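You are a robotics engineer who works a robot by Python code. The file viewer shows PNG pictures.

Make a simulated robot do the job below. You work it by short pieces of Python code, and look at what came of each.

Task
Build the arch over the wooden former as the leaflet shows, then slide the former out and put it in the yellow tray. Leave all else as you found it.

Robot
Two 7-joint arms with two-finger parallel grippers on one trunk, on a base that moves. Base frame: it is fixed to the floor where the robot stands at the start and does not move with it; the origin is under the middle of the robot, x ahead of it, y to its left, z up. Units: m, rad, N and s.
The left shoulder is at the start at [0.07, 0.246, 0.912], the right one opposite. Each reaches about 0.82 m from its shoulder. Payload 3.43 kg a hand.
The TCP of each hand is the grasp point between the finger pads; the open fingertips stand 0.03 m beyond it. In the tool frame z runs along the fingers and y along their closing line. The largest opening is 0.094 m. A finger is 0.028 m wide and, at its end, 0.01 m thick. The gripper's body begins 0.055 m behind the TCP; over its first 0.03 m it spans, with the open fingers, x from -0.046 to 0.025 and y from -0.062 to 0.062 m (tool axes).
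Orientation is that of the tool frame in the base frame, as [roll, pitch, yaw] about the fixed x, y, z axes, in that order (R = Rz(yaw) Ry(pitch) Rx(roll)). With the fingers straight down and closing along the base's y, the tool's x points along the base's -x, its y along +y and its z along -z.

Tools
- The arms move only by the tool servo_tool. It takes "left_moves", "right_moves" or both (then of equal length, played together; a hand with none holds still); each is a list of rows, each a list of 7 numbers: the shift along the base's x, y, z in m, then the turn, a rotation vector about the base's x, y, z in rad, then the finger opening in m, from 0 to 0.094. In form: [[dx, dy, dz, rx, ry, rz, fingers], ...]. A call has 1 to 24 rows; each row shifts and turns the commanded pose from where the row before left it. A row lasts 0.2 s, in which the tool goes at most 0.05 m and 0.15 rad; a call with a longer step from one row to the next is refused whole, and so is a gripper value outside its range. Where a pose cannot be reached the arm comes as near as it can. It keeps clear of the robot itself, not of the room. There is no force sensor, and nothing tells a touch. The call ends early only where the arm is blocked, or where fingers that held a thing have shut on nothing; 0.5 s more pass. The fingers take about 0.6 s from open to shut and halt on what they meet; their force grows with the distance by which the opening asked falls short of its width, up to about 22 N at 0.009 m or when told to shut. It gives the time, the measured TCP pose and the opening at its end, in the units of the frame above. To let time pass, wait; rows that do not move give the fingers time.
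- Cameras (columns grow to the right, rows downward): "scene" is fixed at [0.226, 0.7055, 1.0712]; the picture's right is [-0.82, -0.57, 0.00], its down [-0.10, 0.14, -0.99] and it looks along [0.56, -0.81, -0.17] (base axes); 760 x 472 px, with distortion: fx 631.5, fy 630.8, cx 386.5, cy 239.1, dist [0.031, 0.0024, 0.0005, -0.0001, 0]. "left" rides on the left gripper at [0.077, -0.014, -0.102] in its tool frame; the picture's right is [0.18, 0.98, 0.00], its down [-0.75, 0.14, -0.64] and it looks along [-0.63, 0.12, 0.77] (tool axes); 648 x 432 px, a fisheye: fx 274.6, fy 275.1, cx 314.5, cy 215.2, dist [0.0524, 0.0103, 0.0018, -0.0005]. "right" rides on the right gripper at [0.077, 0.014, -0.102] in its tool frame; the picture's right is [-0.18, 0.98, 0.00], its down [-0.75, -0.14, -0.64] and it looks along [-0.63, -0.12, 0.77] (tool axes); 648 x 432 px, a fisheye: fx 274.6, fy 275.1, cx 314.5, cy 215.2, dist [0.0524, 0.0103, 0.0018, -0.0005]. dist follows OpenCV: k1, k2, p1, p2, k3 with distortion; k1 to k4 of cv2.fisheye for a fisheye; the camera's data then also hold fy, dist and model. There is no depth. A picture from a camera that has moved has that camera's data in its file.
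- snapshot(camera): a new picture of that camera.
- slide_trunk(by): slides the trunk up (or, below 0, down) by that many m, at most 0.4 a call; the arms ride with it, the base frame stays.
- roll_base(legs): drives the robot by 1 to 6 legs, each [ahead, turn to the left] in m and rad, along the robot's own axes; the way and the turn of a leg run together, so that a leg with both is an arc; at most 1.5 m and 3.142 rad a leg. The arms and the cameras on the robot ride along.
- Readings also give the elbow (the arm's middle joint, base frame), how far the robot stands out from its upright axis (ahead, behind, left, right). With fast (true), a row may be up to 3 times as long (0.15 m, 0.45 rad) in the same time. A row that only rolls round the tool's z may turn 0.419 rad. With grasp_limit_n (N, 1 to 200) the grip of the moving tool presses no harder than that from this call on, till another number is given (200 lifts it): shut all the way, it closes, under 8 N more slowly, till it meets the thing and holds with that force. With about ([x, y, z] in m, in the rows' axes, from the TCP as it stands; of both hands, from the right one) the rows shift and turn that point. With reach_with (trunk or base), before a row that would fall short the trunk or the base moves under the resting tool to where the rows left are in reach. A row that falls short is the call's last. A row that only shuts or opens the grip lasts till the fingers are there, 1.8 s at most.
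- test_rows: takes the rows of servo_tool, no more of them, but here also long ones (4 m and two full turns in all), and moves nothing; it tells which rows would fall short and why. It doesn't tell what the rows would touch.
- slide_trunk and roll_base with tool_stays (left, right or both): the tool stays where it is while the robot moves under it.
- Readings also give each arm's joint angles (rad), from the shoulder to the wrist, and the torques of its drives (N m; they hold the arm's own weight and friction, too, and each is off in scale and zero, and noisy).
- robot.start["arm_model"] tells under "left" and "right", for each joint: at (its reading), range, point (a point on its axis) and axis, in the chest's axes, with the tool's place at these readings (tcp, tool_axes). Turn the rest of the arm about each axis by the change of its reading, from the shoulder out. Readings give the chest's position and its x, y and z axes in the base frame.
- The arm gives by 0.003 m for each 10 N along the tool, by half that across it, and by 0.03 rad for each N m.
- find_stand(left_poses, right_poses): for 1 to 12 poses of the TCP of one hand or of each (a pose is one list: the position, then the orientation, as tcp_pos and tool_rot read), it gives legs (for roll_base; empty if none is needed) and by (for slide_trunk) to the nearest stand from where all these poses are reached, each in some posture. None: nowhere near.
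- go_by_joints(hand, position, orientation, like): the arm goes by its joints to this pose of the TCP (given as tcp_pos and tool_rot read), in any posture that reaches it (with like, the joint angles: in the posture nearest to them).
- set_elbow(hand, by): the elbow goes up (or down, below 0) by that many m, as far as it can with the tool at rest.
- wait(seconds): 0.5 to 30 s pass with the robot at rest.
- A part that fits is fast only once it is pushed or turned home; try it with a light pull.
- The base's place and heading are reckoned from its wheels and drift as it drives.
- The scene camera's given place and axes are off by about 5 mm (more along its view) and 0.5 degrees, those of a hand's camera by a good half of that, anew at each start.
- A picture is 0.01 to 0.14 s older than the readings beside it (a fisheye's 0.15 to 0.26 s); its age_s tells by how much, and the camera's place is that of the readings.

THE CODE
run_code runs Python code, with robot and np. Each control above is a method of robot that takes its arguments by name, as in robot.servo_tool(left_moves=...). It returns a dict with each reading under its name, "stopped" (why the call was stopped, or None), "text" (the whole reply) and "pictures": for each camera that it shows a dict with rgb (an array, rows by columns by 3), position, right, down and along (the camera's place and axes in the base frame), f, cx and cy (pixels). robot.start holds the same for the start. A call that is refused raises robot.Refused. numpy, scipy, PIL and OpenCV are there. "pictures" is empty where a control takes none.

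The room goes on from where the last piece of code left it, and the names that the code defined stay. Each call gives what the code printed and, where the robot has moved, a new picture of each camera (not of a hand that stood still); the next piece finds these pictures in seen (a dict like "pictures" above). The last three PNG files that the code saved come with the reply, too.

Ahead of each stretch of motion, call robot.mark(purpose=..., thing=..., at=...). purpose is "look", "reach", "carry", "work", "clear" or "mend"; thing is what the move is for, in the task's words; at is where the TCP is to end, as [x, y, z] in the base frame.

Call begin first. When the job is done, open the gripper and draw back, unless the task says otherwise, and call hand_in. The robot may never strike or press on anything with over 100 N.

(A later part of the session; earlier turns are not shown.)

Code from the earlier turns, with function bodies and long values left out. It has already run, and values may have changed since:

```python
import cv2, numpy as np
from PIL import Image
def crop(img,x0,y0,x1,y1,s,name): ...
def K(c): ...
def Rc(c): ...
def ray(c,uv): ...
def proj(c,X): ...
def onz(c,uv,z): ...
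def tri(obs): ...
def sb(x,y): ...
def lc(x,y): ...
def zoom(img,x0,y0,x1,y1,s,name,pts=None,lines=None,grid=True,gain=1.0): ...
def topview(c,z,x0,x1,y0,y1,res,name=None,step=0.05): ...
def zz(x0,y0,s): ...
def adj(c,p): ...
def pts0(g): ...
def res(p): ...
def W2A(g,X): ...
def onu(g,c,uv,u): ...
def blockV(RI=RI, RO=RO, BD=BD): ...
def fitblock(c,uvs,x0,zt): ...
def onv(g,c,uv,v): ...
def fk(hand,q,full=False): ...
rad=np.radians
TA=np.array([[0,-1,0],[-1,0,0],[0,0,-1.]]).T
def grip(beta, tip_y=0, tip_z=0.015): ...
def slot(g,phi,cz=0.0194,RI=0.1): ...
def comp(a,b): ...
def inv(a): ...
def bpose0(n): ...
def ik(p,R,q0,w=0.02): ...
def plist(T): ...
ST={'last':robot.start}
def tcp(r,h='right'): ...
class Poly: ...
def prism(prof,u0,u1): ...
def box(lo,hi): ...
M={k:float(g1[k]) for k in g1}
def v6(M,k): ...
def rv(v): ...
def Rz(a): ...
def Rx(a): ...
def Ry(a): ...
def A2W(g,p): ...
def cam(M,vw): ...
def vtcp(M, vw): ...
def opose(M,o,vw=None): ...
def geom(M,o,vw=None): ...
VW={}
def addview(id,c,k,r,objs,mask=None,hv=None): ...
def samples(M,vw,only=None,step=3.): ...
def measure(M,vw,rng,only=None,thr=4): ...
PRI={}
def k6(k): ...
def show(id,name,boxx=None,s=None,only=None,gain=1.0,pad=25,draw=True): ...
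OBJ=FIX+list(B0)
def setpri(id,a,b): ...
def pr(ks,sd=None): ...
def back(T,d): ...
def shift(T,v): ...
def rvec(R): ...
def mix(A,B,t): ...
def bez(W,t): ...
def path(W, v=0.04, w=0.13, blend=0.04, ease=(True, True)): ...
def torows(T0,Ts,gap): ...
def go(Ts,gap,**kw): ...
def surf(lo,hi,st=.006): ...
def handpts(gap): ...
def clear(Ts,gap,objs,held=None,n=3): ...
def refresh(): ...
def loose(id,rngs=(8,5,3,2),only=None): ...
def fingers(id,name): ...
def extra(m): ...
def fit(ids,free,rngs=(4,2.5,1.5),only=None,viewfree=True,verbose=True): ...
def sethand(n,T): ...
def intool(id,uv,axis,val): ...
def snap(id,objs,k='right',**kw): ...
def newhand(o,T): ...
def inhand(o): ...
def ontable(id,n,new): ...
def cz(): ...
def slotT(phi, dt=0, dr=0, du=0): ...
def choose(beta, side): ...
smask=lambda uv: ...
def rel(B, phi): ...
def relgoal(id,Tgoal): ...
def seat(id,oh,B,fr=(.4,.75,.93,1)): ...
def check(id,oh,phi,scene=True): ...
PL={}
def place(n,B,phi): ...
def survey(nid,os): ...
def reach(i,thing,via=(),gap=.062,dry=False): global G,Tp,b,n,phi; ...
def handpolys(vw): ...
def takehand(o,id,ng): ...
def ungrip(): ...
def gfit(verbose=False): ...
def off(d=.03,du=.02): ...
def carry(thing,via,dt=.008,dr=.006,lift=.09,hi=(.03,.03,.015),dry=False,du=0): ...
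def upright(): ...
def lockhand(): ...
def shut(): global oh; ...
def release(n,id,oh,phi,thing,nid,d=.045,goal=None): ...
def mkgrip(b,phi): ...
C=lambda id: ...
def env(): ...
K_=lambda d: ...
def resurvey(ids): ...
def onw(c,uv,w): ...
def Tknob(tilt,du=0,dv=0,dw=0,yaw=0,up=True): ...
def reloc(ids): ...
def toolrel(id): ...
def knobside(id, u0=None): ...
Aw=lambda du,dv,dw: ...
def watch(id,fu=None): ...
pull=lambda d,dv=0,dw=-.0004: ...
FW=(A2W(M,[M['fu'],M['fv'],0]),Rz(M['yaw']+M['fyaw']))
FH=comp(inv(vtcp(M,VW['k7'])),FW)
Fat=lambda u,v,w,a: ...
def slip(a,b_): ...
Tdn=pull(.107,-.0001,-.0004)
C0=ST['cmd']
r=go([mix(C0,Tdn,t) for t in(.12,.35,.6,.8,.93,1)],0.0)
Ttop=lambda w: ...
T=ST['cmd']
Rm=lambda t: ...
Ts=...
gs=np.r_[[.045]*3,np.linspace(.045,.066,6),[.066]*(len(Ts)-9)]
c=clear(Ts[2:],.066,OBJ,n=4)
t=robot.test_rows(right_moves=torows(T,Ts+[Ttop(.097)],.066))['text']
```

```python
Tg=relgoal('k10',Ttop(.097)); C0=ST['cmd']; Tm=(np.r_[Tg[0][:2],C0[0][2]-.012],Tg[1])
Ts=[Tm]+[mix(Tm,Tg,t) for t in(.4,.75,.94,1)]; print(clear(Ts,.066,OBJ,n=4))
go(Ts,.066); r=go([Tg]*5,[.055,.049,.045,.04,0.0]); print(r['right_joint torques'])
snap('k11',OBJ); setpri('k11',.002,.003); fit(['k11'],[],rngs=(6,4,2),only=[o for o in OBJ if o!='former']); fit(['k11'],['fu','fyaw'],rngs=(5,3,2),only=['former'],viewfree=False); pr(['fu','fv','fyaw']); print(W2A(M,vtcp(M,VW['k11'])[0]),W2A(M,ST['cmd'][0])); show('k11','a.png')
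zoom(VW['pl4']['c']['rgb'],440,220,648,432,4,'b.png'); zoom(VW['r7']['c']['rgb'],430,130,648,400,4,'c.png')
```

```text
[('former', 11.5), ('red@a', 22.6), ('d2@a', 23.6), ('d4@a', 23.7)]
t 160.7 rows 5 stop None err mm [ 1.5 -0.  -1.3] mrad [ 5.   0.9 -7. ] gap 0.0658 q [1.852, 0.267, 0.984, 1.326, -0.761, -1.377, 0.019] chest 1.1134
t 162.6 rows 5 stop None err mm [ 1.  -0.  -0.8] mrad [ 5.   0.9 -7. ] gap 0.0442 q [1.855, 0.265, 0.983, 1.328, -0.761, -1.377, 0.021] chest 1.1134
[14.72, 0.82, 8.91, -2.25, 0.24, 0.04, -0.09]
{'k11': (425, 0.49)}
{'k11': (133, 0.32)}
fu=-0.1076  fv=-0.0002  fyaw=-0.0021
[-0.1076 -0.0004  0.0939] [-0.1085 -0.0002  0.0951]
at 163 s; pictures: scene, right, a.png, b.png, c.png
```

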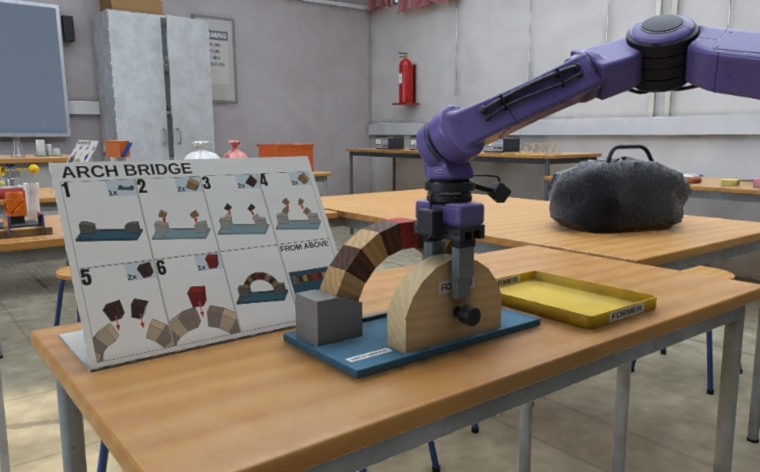

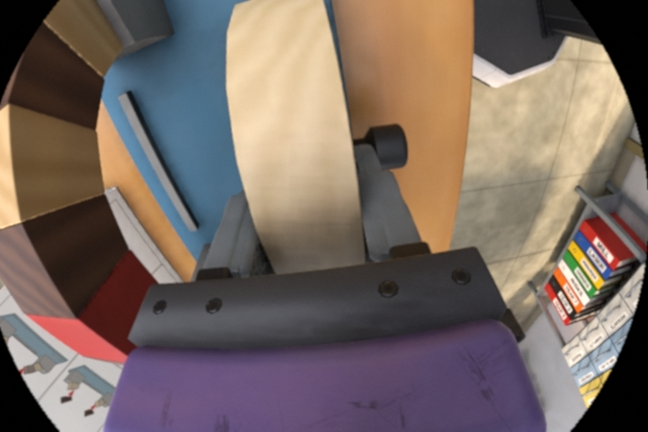

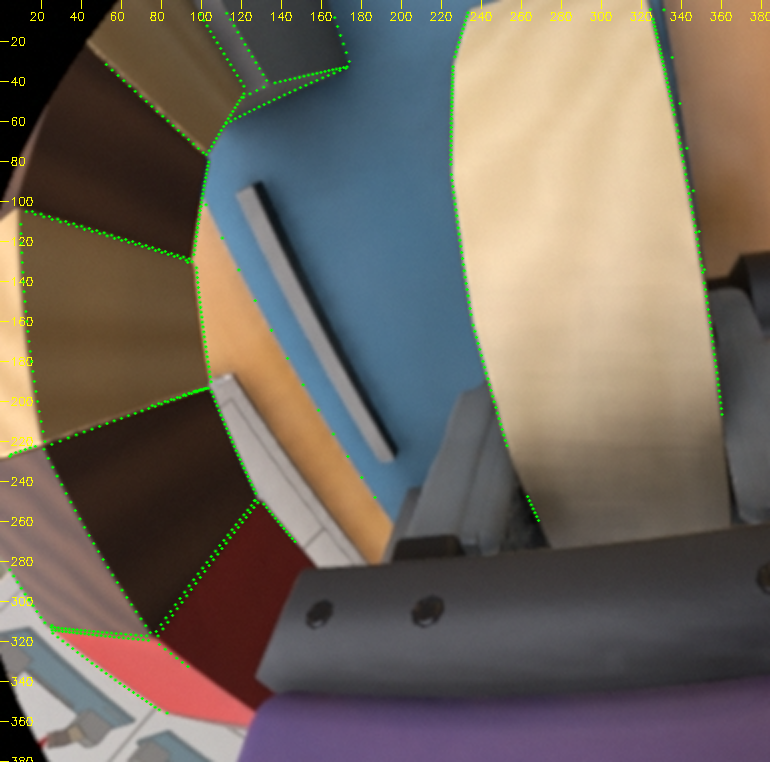

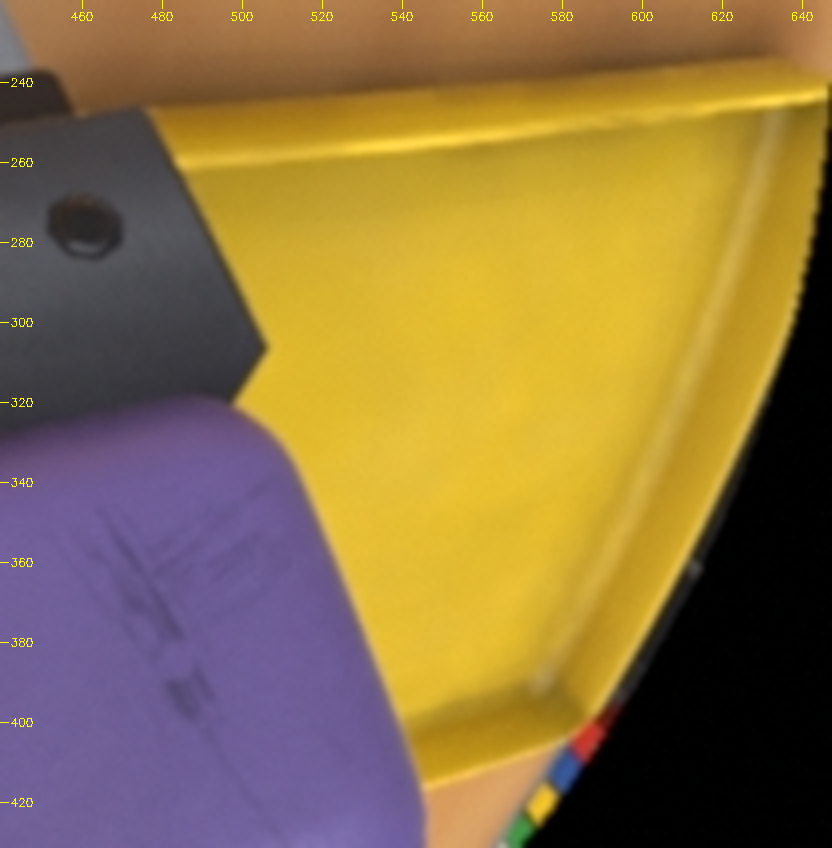

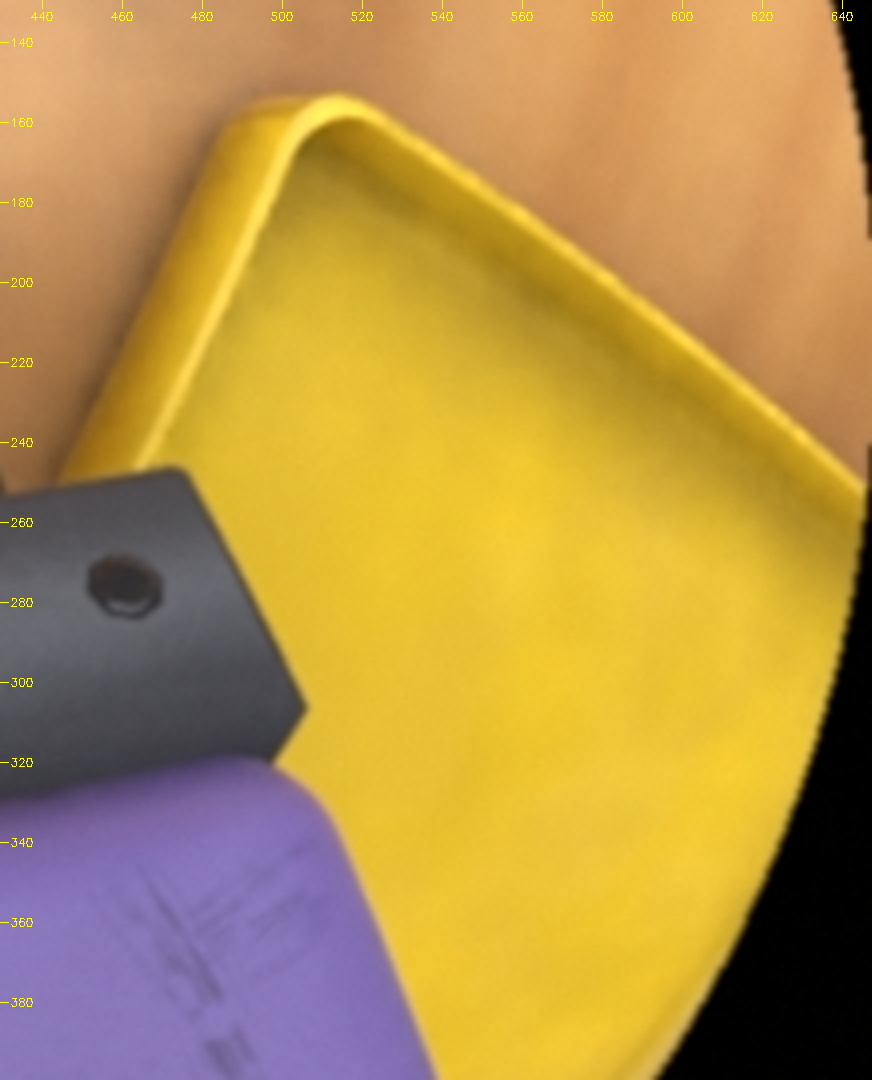

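```python
FW=(A2W(M,[M['fu'],M['fv'],0]),Rz(M['yaw']+M['fyaw'])); FH=comp(inv(ST['cmd']),FW)
ARCH=[o for o in OBJ if o!='former']
fp=surf((-.056,-.094,0),(.02,.094,.12),.008)
def fclear(Ts):
    PP=env(); PP.update({o:Poly(geom(M,o)[0]) for o in ARCH}); out={}
    for T in Ts:
        p,R=comp(T,FH); X=fp@R.T+p
        for o,pl in PP.items(): out[o]=min(out.get(o,9),(X@pl.eq[:,:3].T+pl.eq[:,3]).max(1).min())
    return [(o,round(float(d)*1e3,1)) for o,d in sorted(out.items(),key=lambda x:x[1])[:4]]
T=ST['cmd']; T1=shift(T,[0,0,.012]); TU,TV=-.064,-.31
Ts=path([T1,shift(T,[0,0,.04]),Fat(-.112,-.17,.042,45),Fat(TU,TV,.04,90),Fat(TU,TV,.004,90)],v=.028,w=.125,blend=.02)
t=robot.test_rows(right_moves=torows(T,Ts+[Fat(TU,TV,-.01,90)],0))['text']; print(len(Ts),fclear(Ts[:-3]),clear(Ts,.045,ARCH),t); assert t.startswith('every') and fclear(Ts[:-3])[0][1]>12
robot.mark(purpose='carry',thing='former',at=[float(x) for x in Fat(TU,TV,-.01,90)[0]])
r=go([shift(T,[0,0,z]) for z in(.002,.006,.012)],0.0); print(r['right_joint torques']); snap('k12',OBJ)
def sil(id):
    im=VW[id]['c']['rgb'].astype(float); d=im[...,0]-im[...,2]; return np.array([200+np.argmax(d[y,200:260]>5) for y in(20,50,100,150)])
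print(sil('k11'),sil('k12')); assert np.abs(sil('k11')-sil('k12')).max()<=2
r=go(Ts,0.0); print(r['right_joint torques'])
```

```text
16 [('aR', 17.0), ('plate', 25.8), ('tray', 28.3), ('l1@a', 28.3)] [('red@a', 22.6), ('d2@a', 23.6), ('d4@a', 23.7)] every row is in reach
t 163.8 rows 3 stop None err mm [ 1.   0.9 -1.9] mrad [ 1.5  3.  -5. ] gap 0.0442 q [1.88, 0.271, 0.984, 1.339, -0.737, -1.396, 0.024] chest 1.1134
[15.95, 2.21, 9.77, -3.62, -0.01, -0.26, -0.14]
[230 226 227 235] [230 226 228 235]
t 167.4 rows 16 stop None err mm [ 0.4  0.5 -1.3] mrad [ 2.6 -1.3 -5.9] gap 0.0442 q [1.822, 1.157, 1.115, 1.651, -1.016, -1.59, -1.902] chest 1.1132
[11.71, -1.24, 11.82, -0.78, -0.07, -0.09, -0.15]
at 167 s; pictures: scene, right
```

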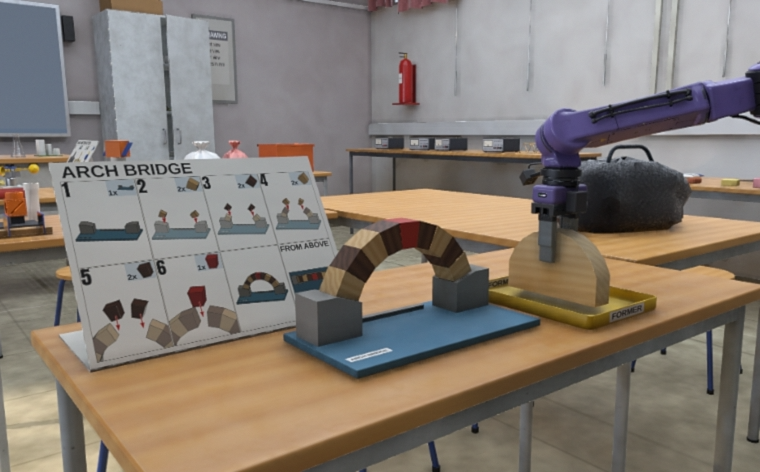

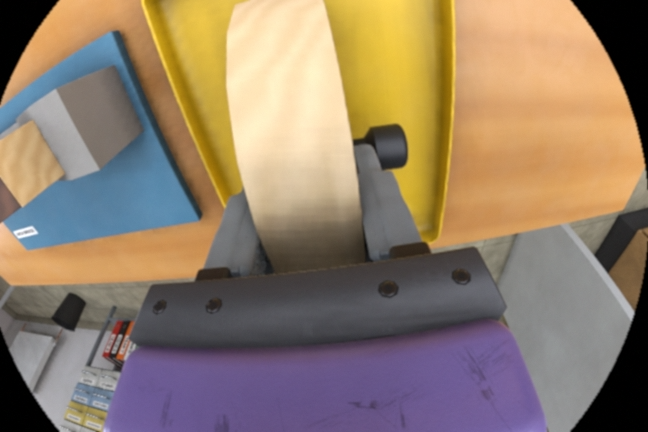

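```python
r=go([Fat(TU,TV,w,90) for w in(-.001,-.006,-.009,-.0104)],0.0); print(r['right_joint torques'],W2A(M,r['right_tcp_pos']))
M['fu'],M['fv'],M['fyaw']=TU,TV,rad(90); snap('sk13',OBJ,'scene'); show('sk13','b.png',[480,200,670,340],gain=1.3)
```

```text
t 168.4 rows 4 stop None err mm [ 0.8 -0.7 -0.5] mrad [ 1.9 -0.  -4.9] gap 0.0442 q [1.799, 1.147, 1.105, 1.639, -1.035, -1.553, -1.92] chest 1.1132
[11.45, -0.9, 11.22, -0.64, -0.04, -0.14, -0.13] [-0.063  -0.3114  0.0842]
at 168 s; pictures: scene, right, b.png
```

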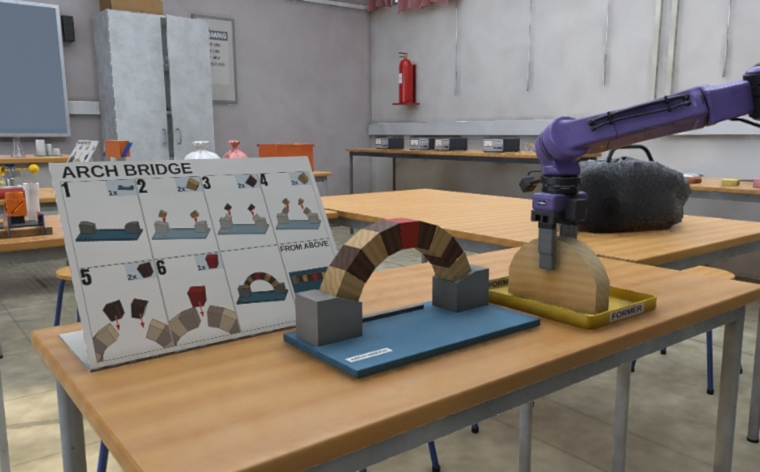

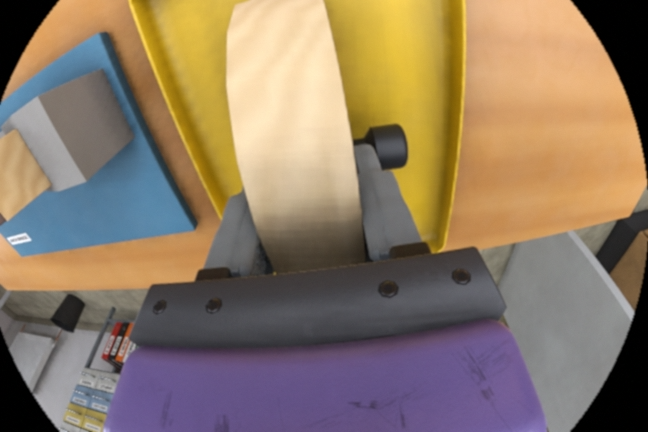

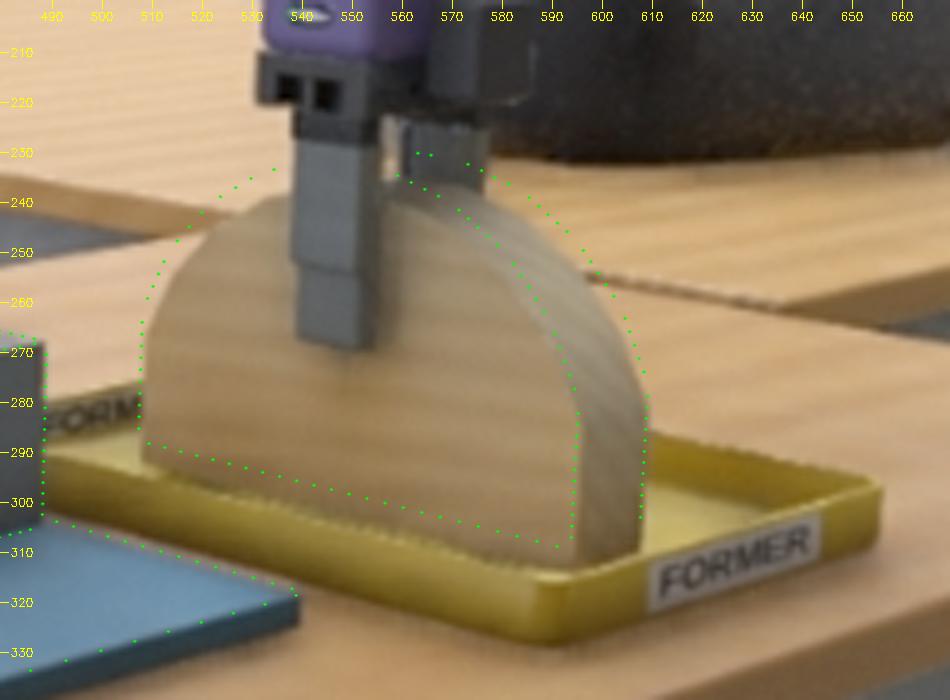

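```python
T=Fat(TU,TV,-.0115,90); r=go([T],0.0); print(r['right_joint torques'])
Tend=shift(T,Aw(-.05,-.01,.15)); robot.mark(purpose='clear',thing='former',at=[float(x) for x in Tend[0]])
Ts=path([T,shift(T,[0,0,.10]),Tend],v=.035,blend=.025)
r=go([T,T,T]+Ts,[.049,.058,.072]+[.094]*len(Ts))
snap('sk14',OBJ,'scene'); snap('k14',OBJ)
for o in PL:
    for i in range(6): PRI['%s.%d'%(o,i)]=(M['%s.%d'%(o,i)],.001 if i<3 else .01)
setpri('k14',.002,.003); fit(['k14','sk14'],sum([k6(o) for o in PL],[]),rngs=(4,2,1.5),only=ARCH)
for o in sorted(PL,key=PL.get): print('%-6s'%o,end=' '); rel(opose(M,o),PL[o])
zoom(VW['sk14']['c']['rgb'],270,190,680,390,3,'a.png',grid=False)
d=np.abs(VW['sk14']['img']-VW['s0']['img']).max(2); Image.fromarray(np.clip(d*4,0,255).astype(np.uint8)).save('b.png')
```

```text
t 168.9 rows 1 stop None err mm [ 1.1 -0.5  0.3] mrad [-1.8  2.1 -4.9] gap 0.0442 q [1.798, 1.141, 1.103, 1.632, -1.033, -1.553, -1.922] chest 1.1133
[10.23, -0.7, 9.53, 0.1, -0.24, 0.14, -0.07]
t 172.3 rows 10 stop None err mm [-0.6 -0.1 -2.2] mrad [-1.8 -2.  -3.9] gap 0.0943 q [2.155, 1.306, 1.143, 1.857, -0.71, -2.04, -1.627] chest 1.1121
{'k14': (393, 0.2), 'sk14': (472, 0.16)}
l1@a   du -0.6 dy 0.2 dr 1.7 rot [-0.55 -0.61 -0.69] joint gaps (in,in,out,out) [0.7 0.3 1.1 0.7]
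d1@a   du -0.4 dy -0.5 dr 0.4 rot [-0.71 -0.37 -0.05] joint gaps (in,in,out,out) [-0.4 -0.4  0.1  0.1]
l4@a   du -0.3 dy -0.4 dr -0.2 rot [-0.57 -0.78 -1.17] joint gaps (in,in,out,out) [ 0.  -0.8  0.5 -0.4]
d4@a   du 0.4 dy 0.1 dr -0.3 rot [-0.16 -0.4  -0.08] joint gaps (in,in,out,out) [0.1 0.1 0.2 0.2]
red@a  du -0.5 dy -0.1 dr -0.3 rot [-0.15  0.03 -0.05] joint gaps (in,in,out,out) [-0.1 -0.1  0.  -0. ]
d2@a   du -0.4 dy 0.1 dr -0.3 rot [-0.1  -0.01 -0.69] joint gaps (in,in,out,out) [-0.4  0.2 -0.4  0.1]
l3@a   du 0.5 dy -0.2 dr -0.0 rot [ 0.06  0.01 -1.14] joint gaps (in,in,out,out) [-0.3  0.6 -0.2  0.6]
d3@a   du 0.1 dy 0.0 dr 0.3 rot [-0.1   0.29 -0.09] joint gaps (in,in,out,out) [ 0.   0.  -0.1 -0. ]
l2@a   du 1.4 dy -0.3 dr 0.6 rot [ 0.06  0.56 -0.65] joint gaps (in,in,out,out) [0.2 0.6 0.2 0.6]
at 172 s; pictures: scene, right, a.png, b.png
```

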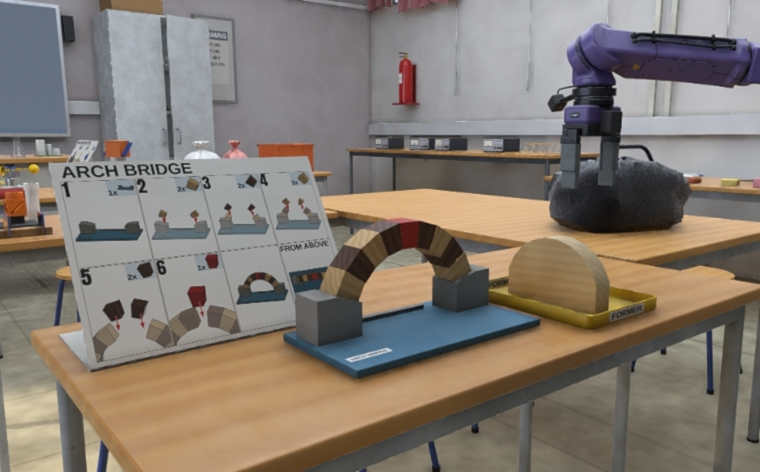

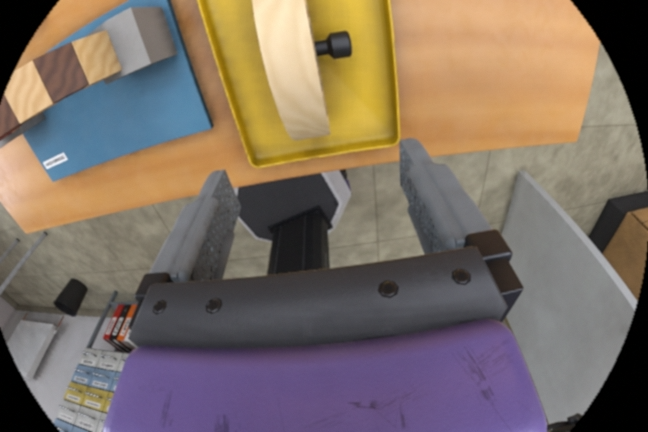

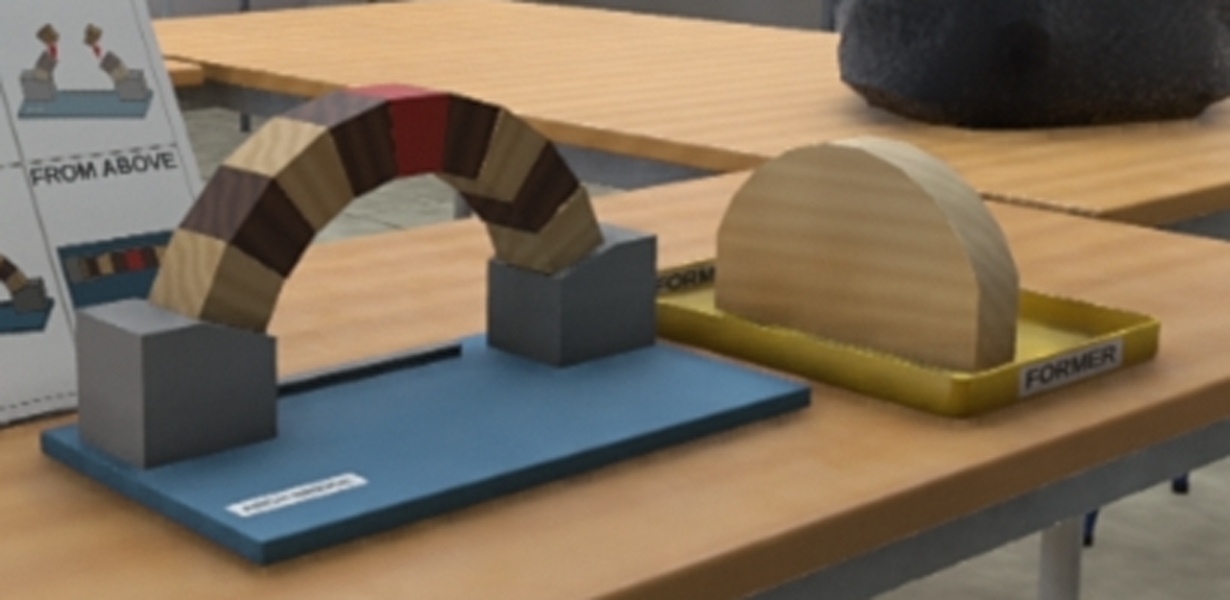

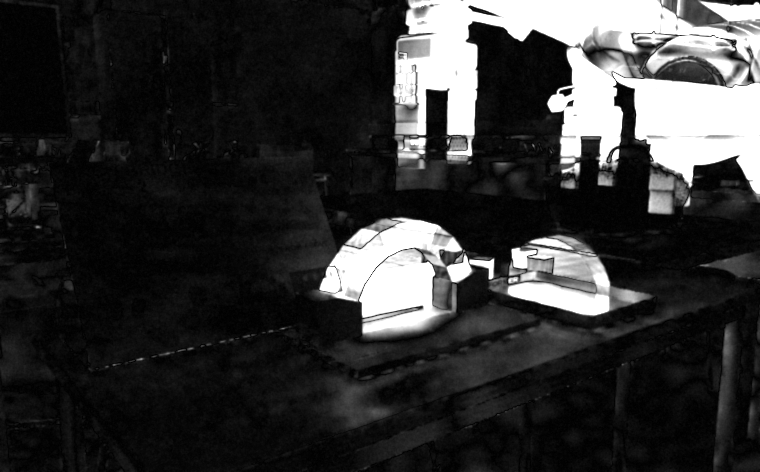

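Request:
hand_in()

```text
Handed in.
```

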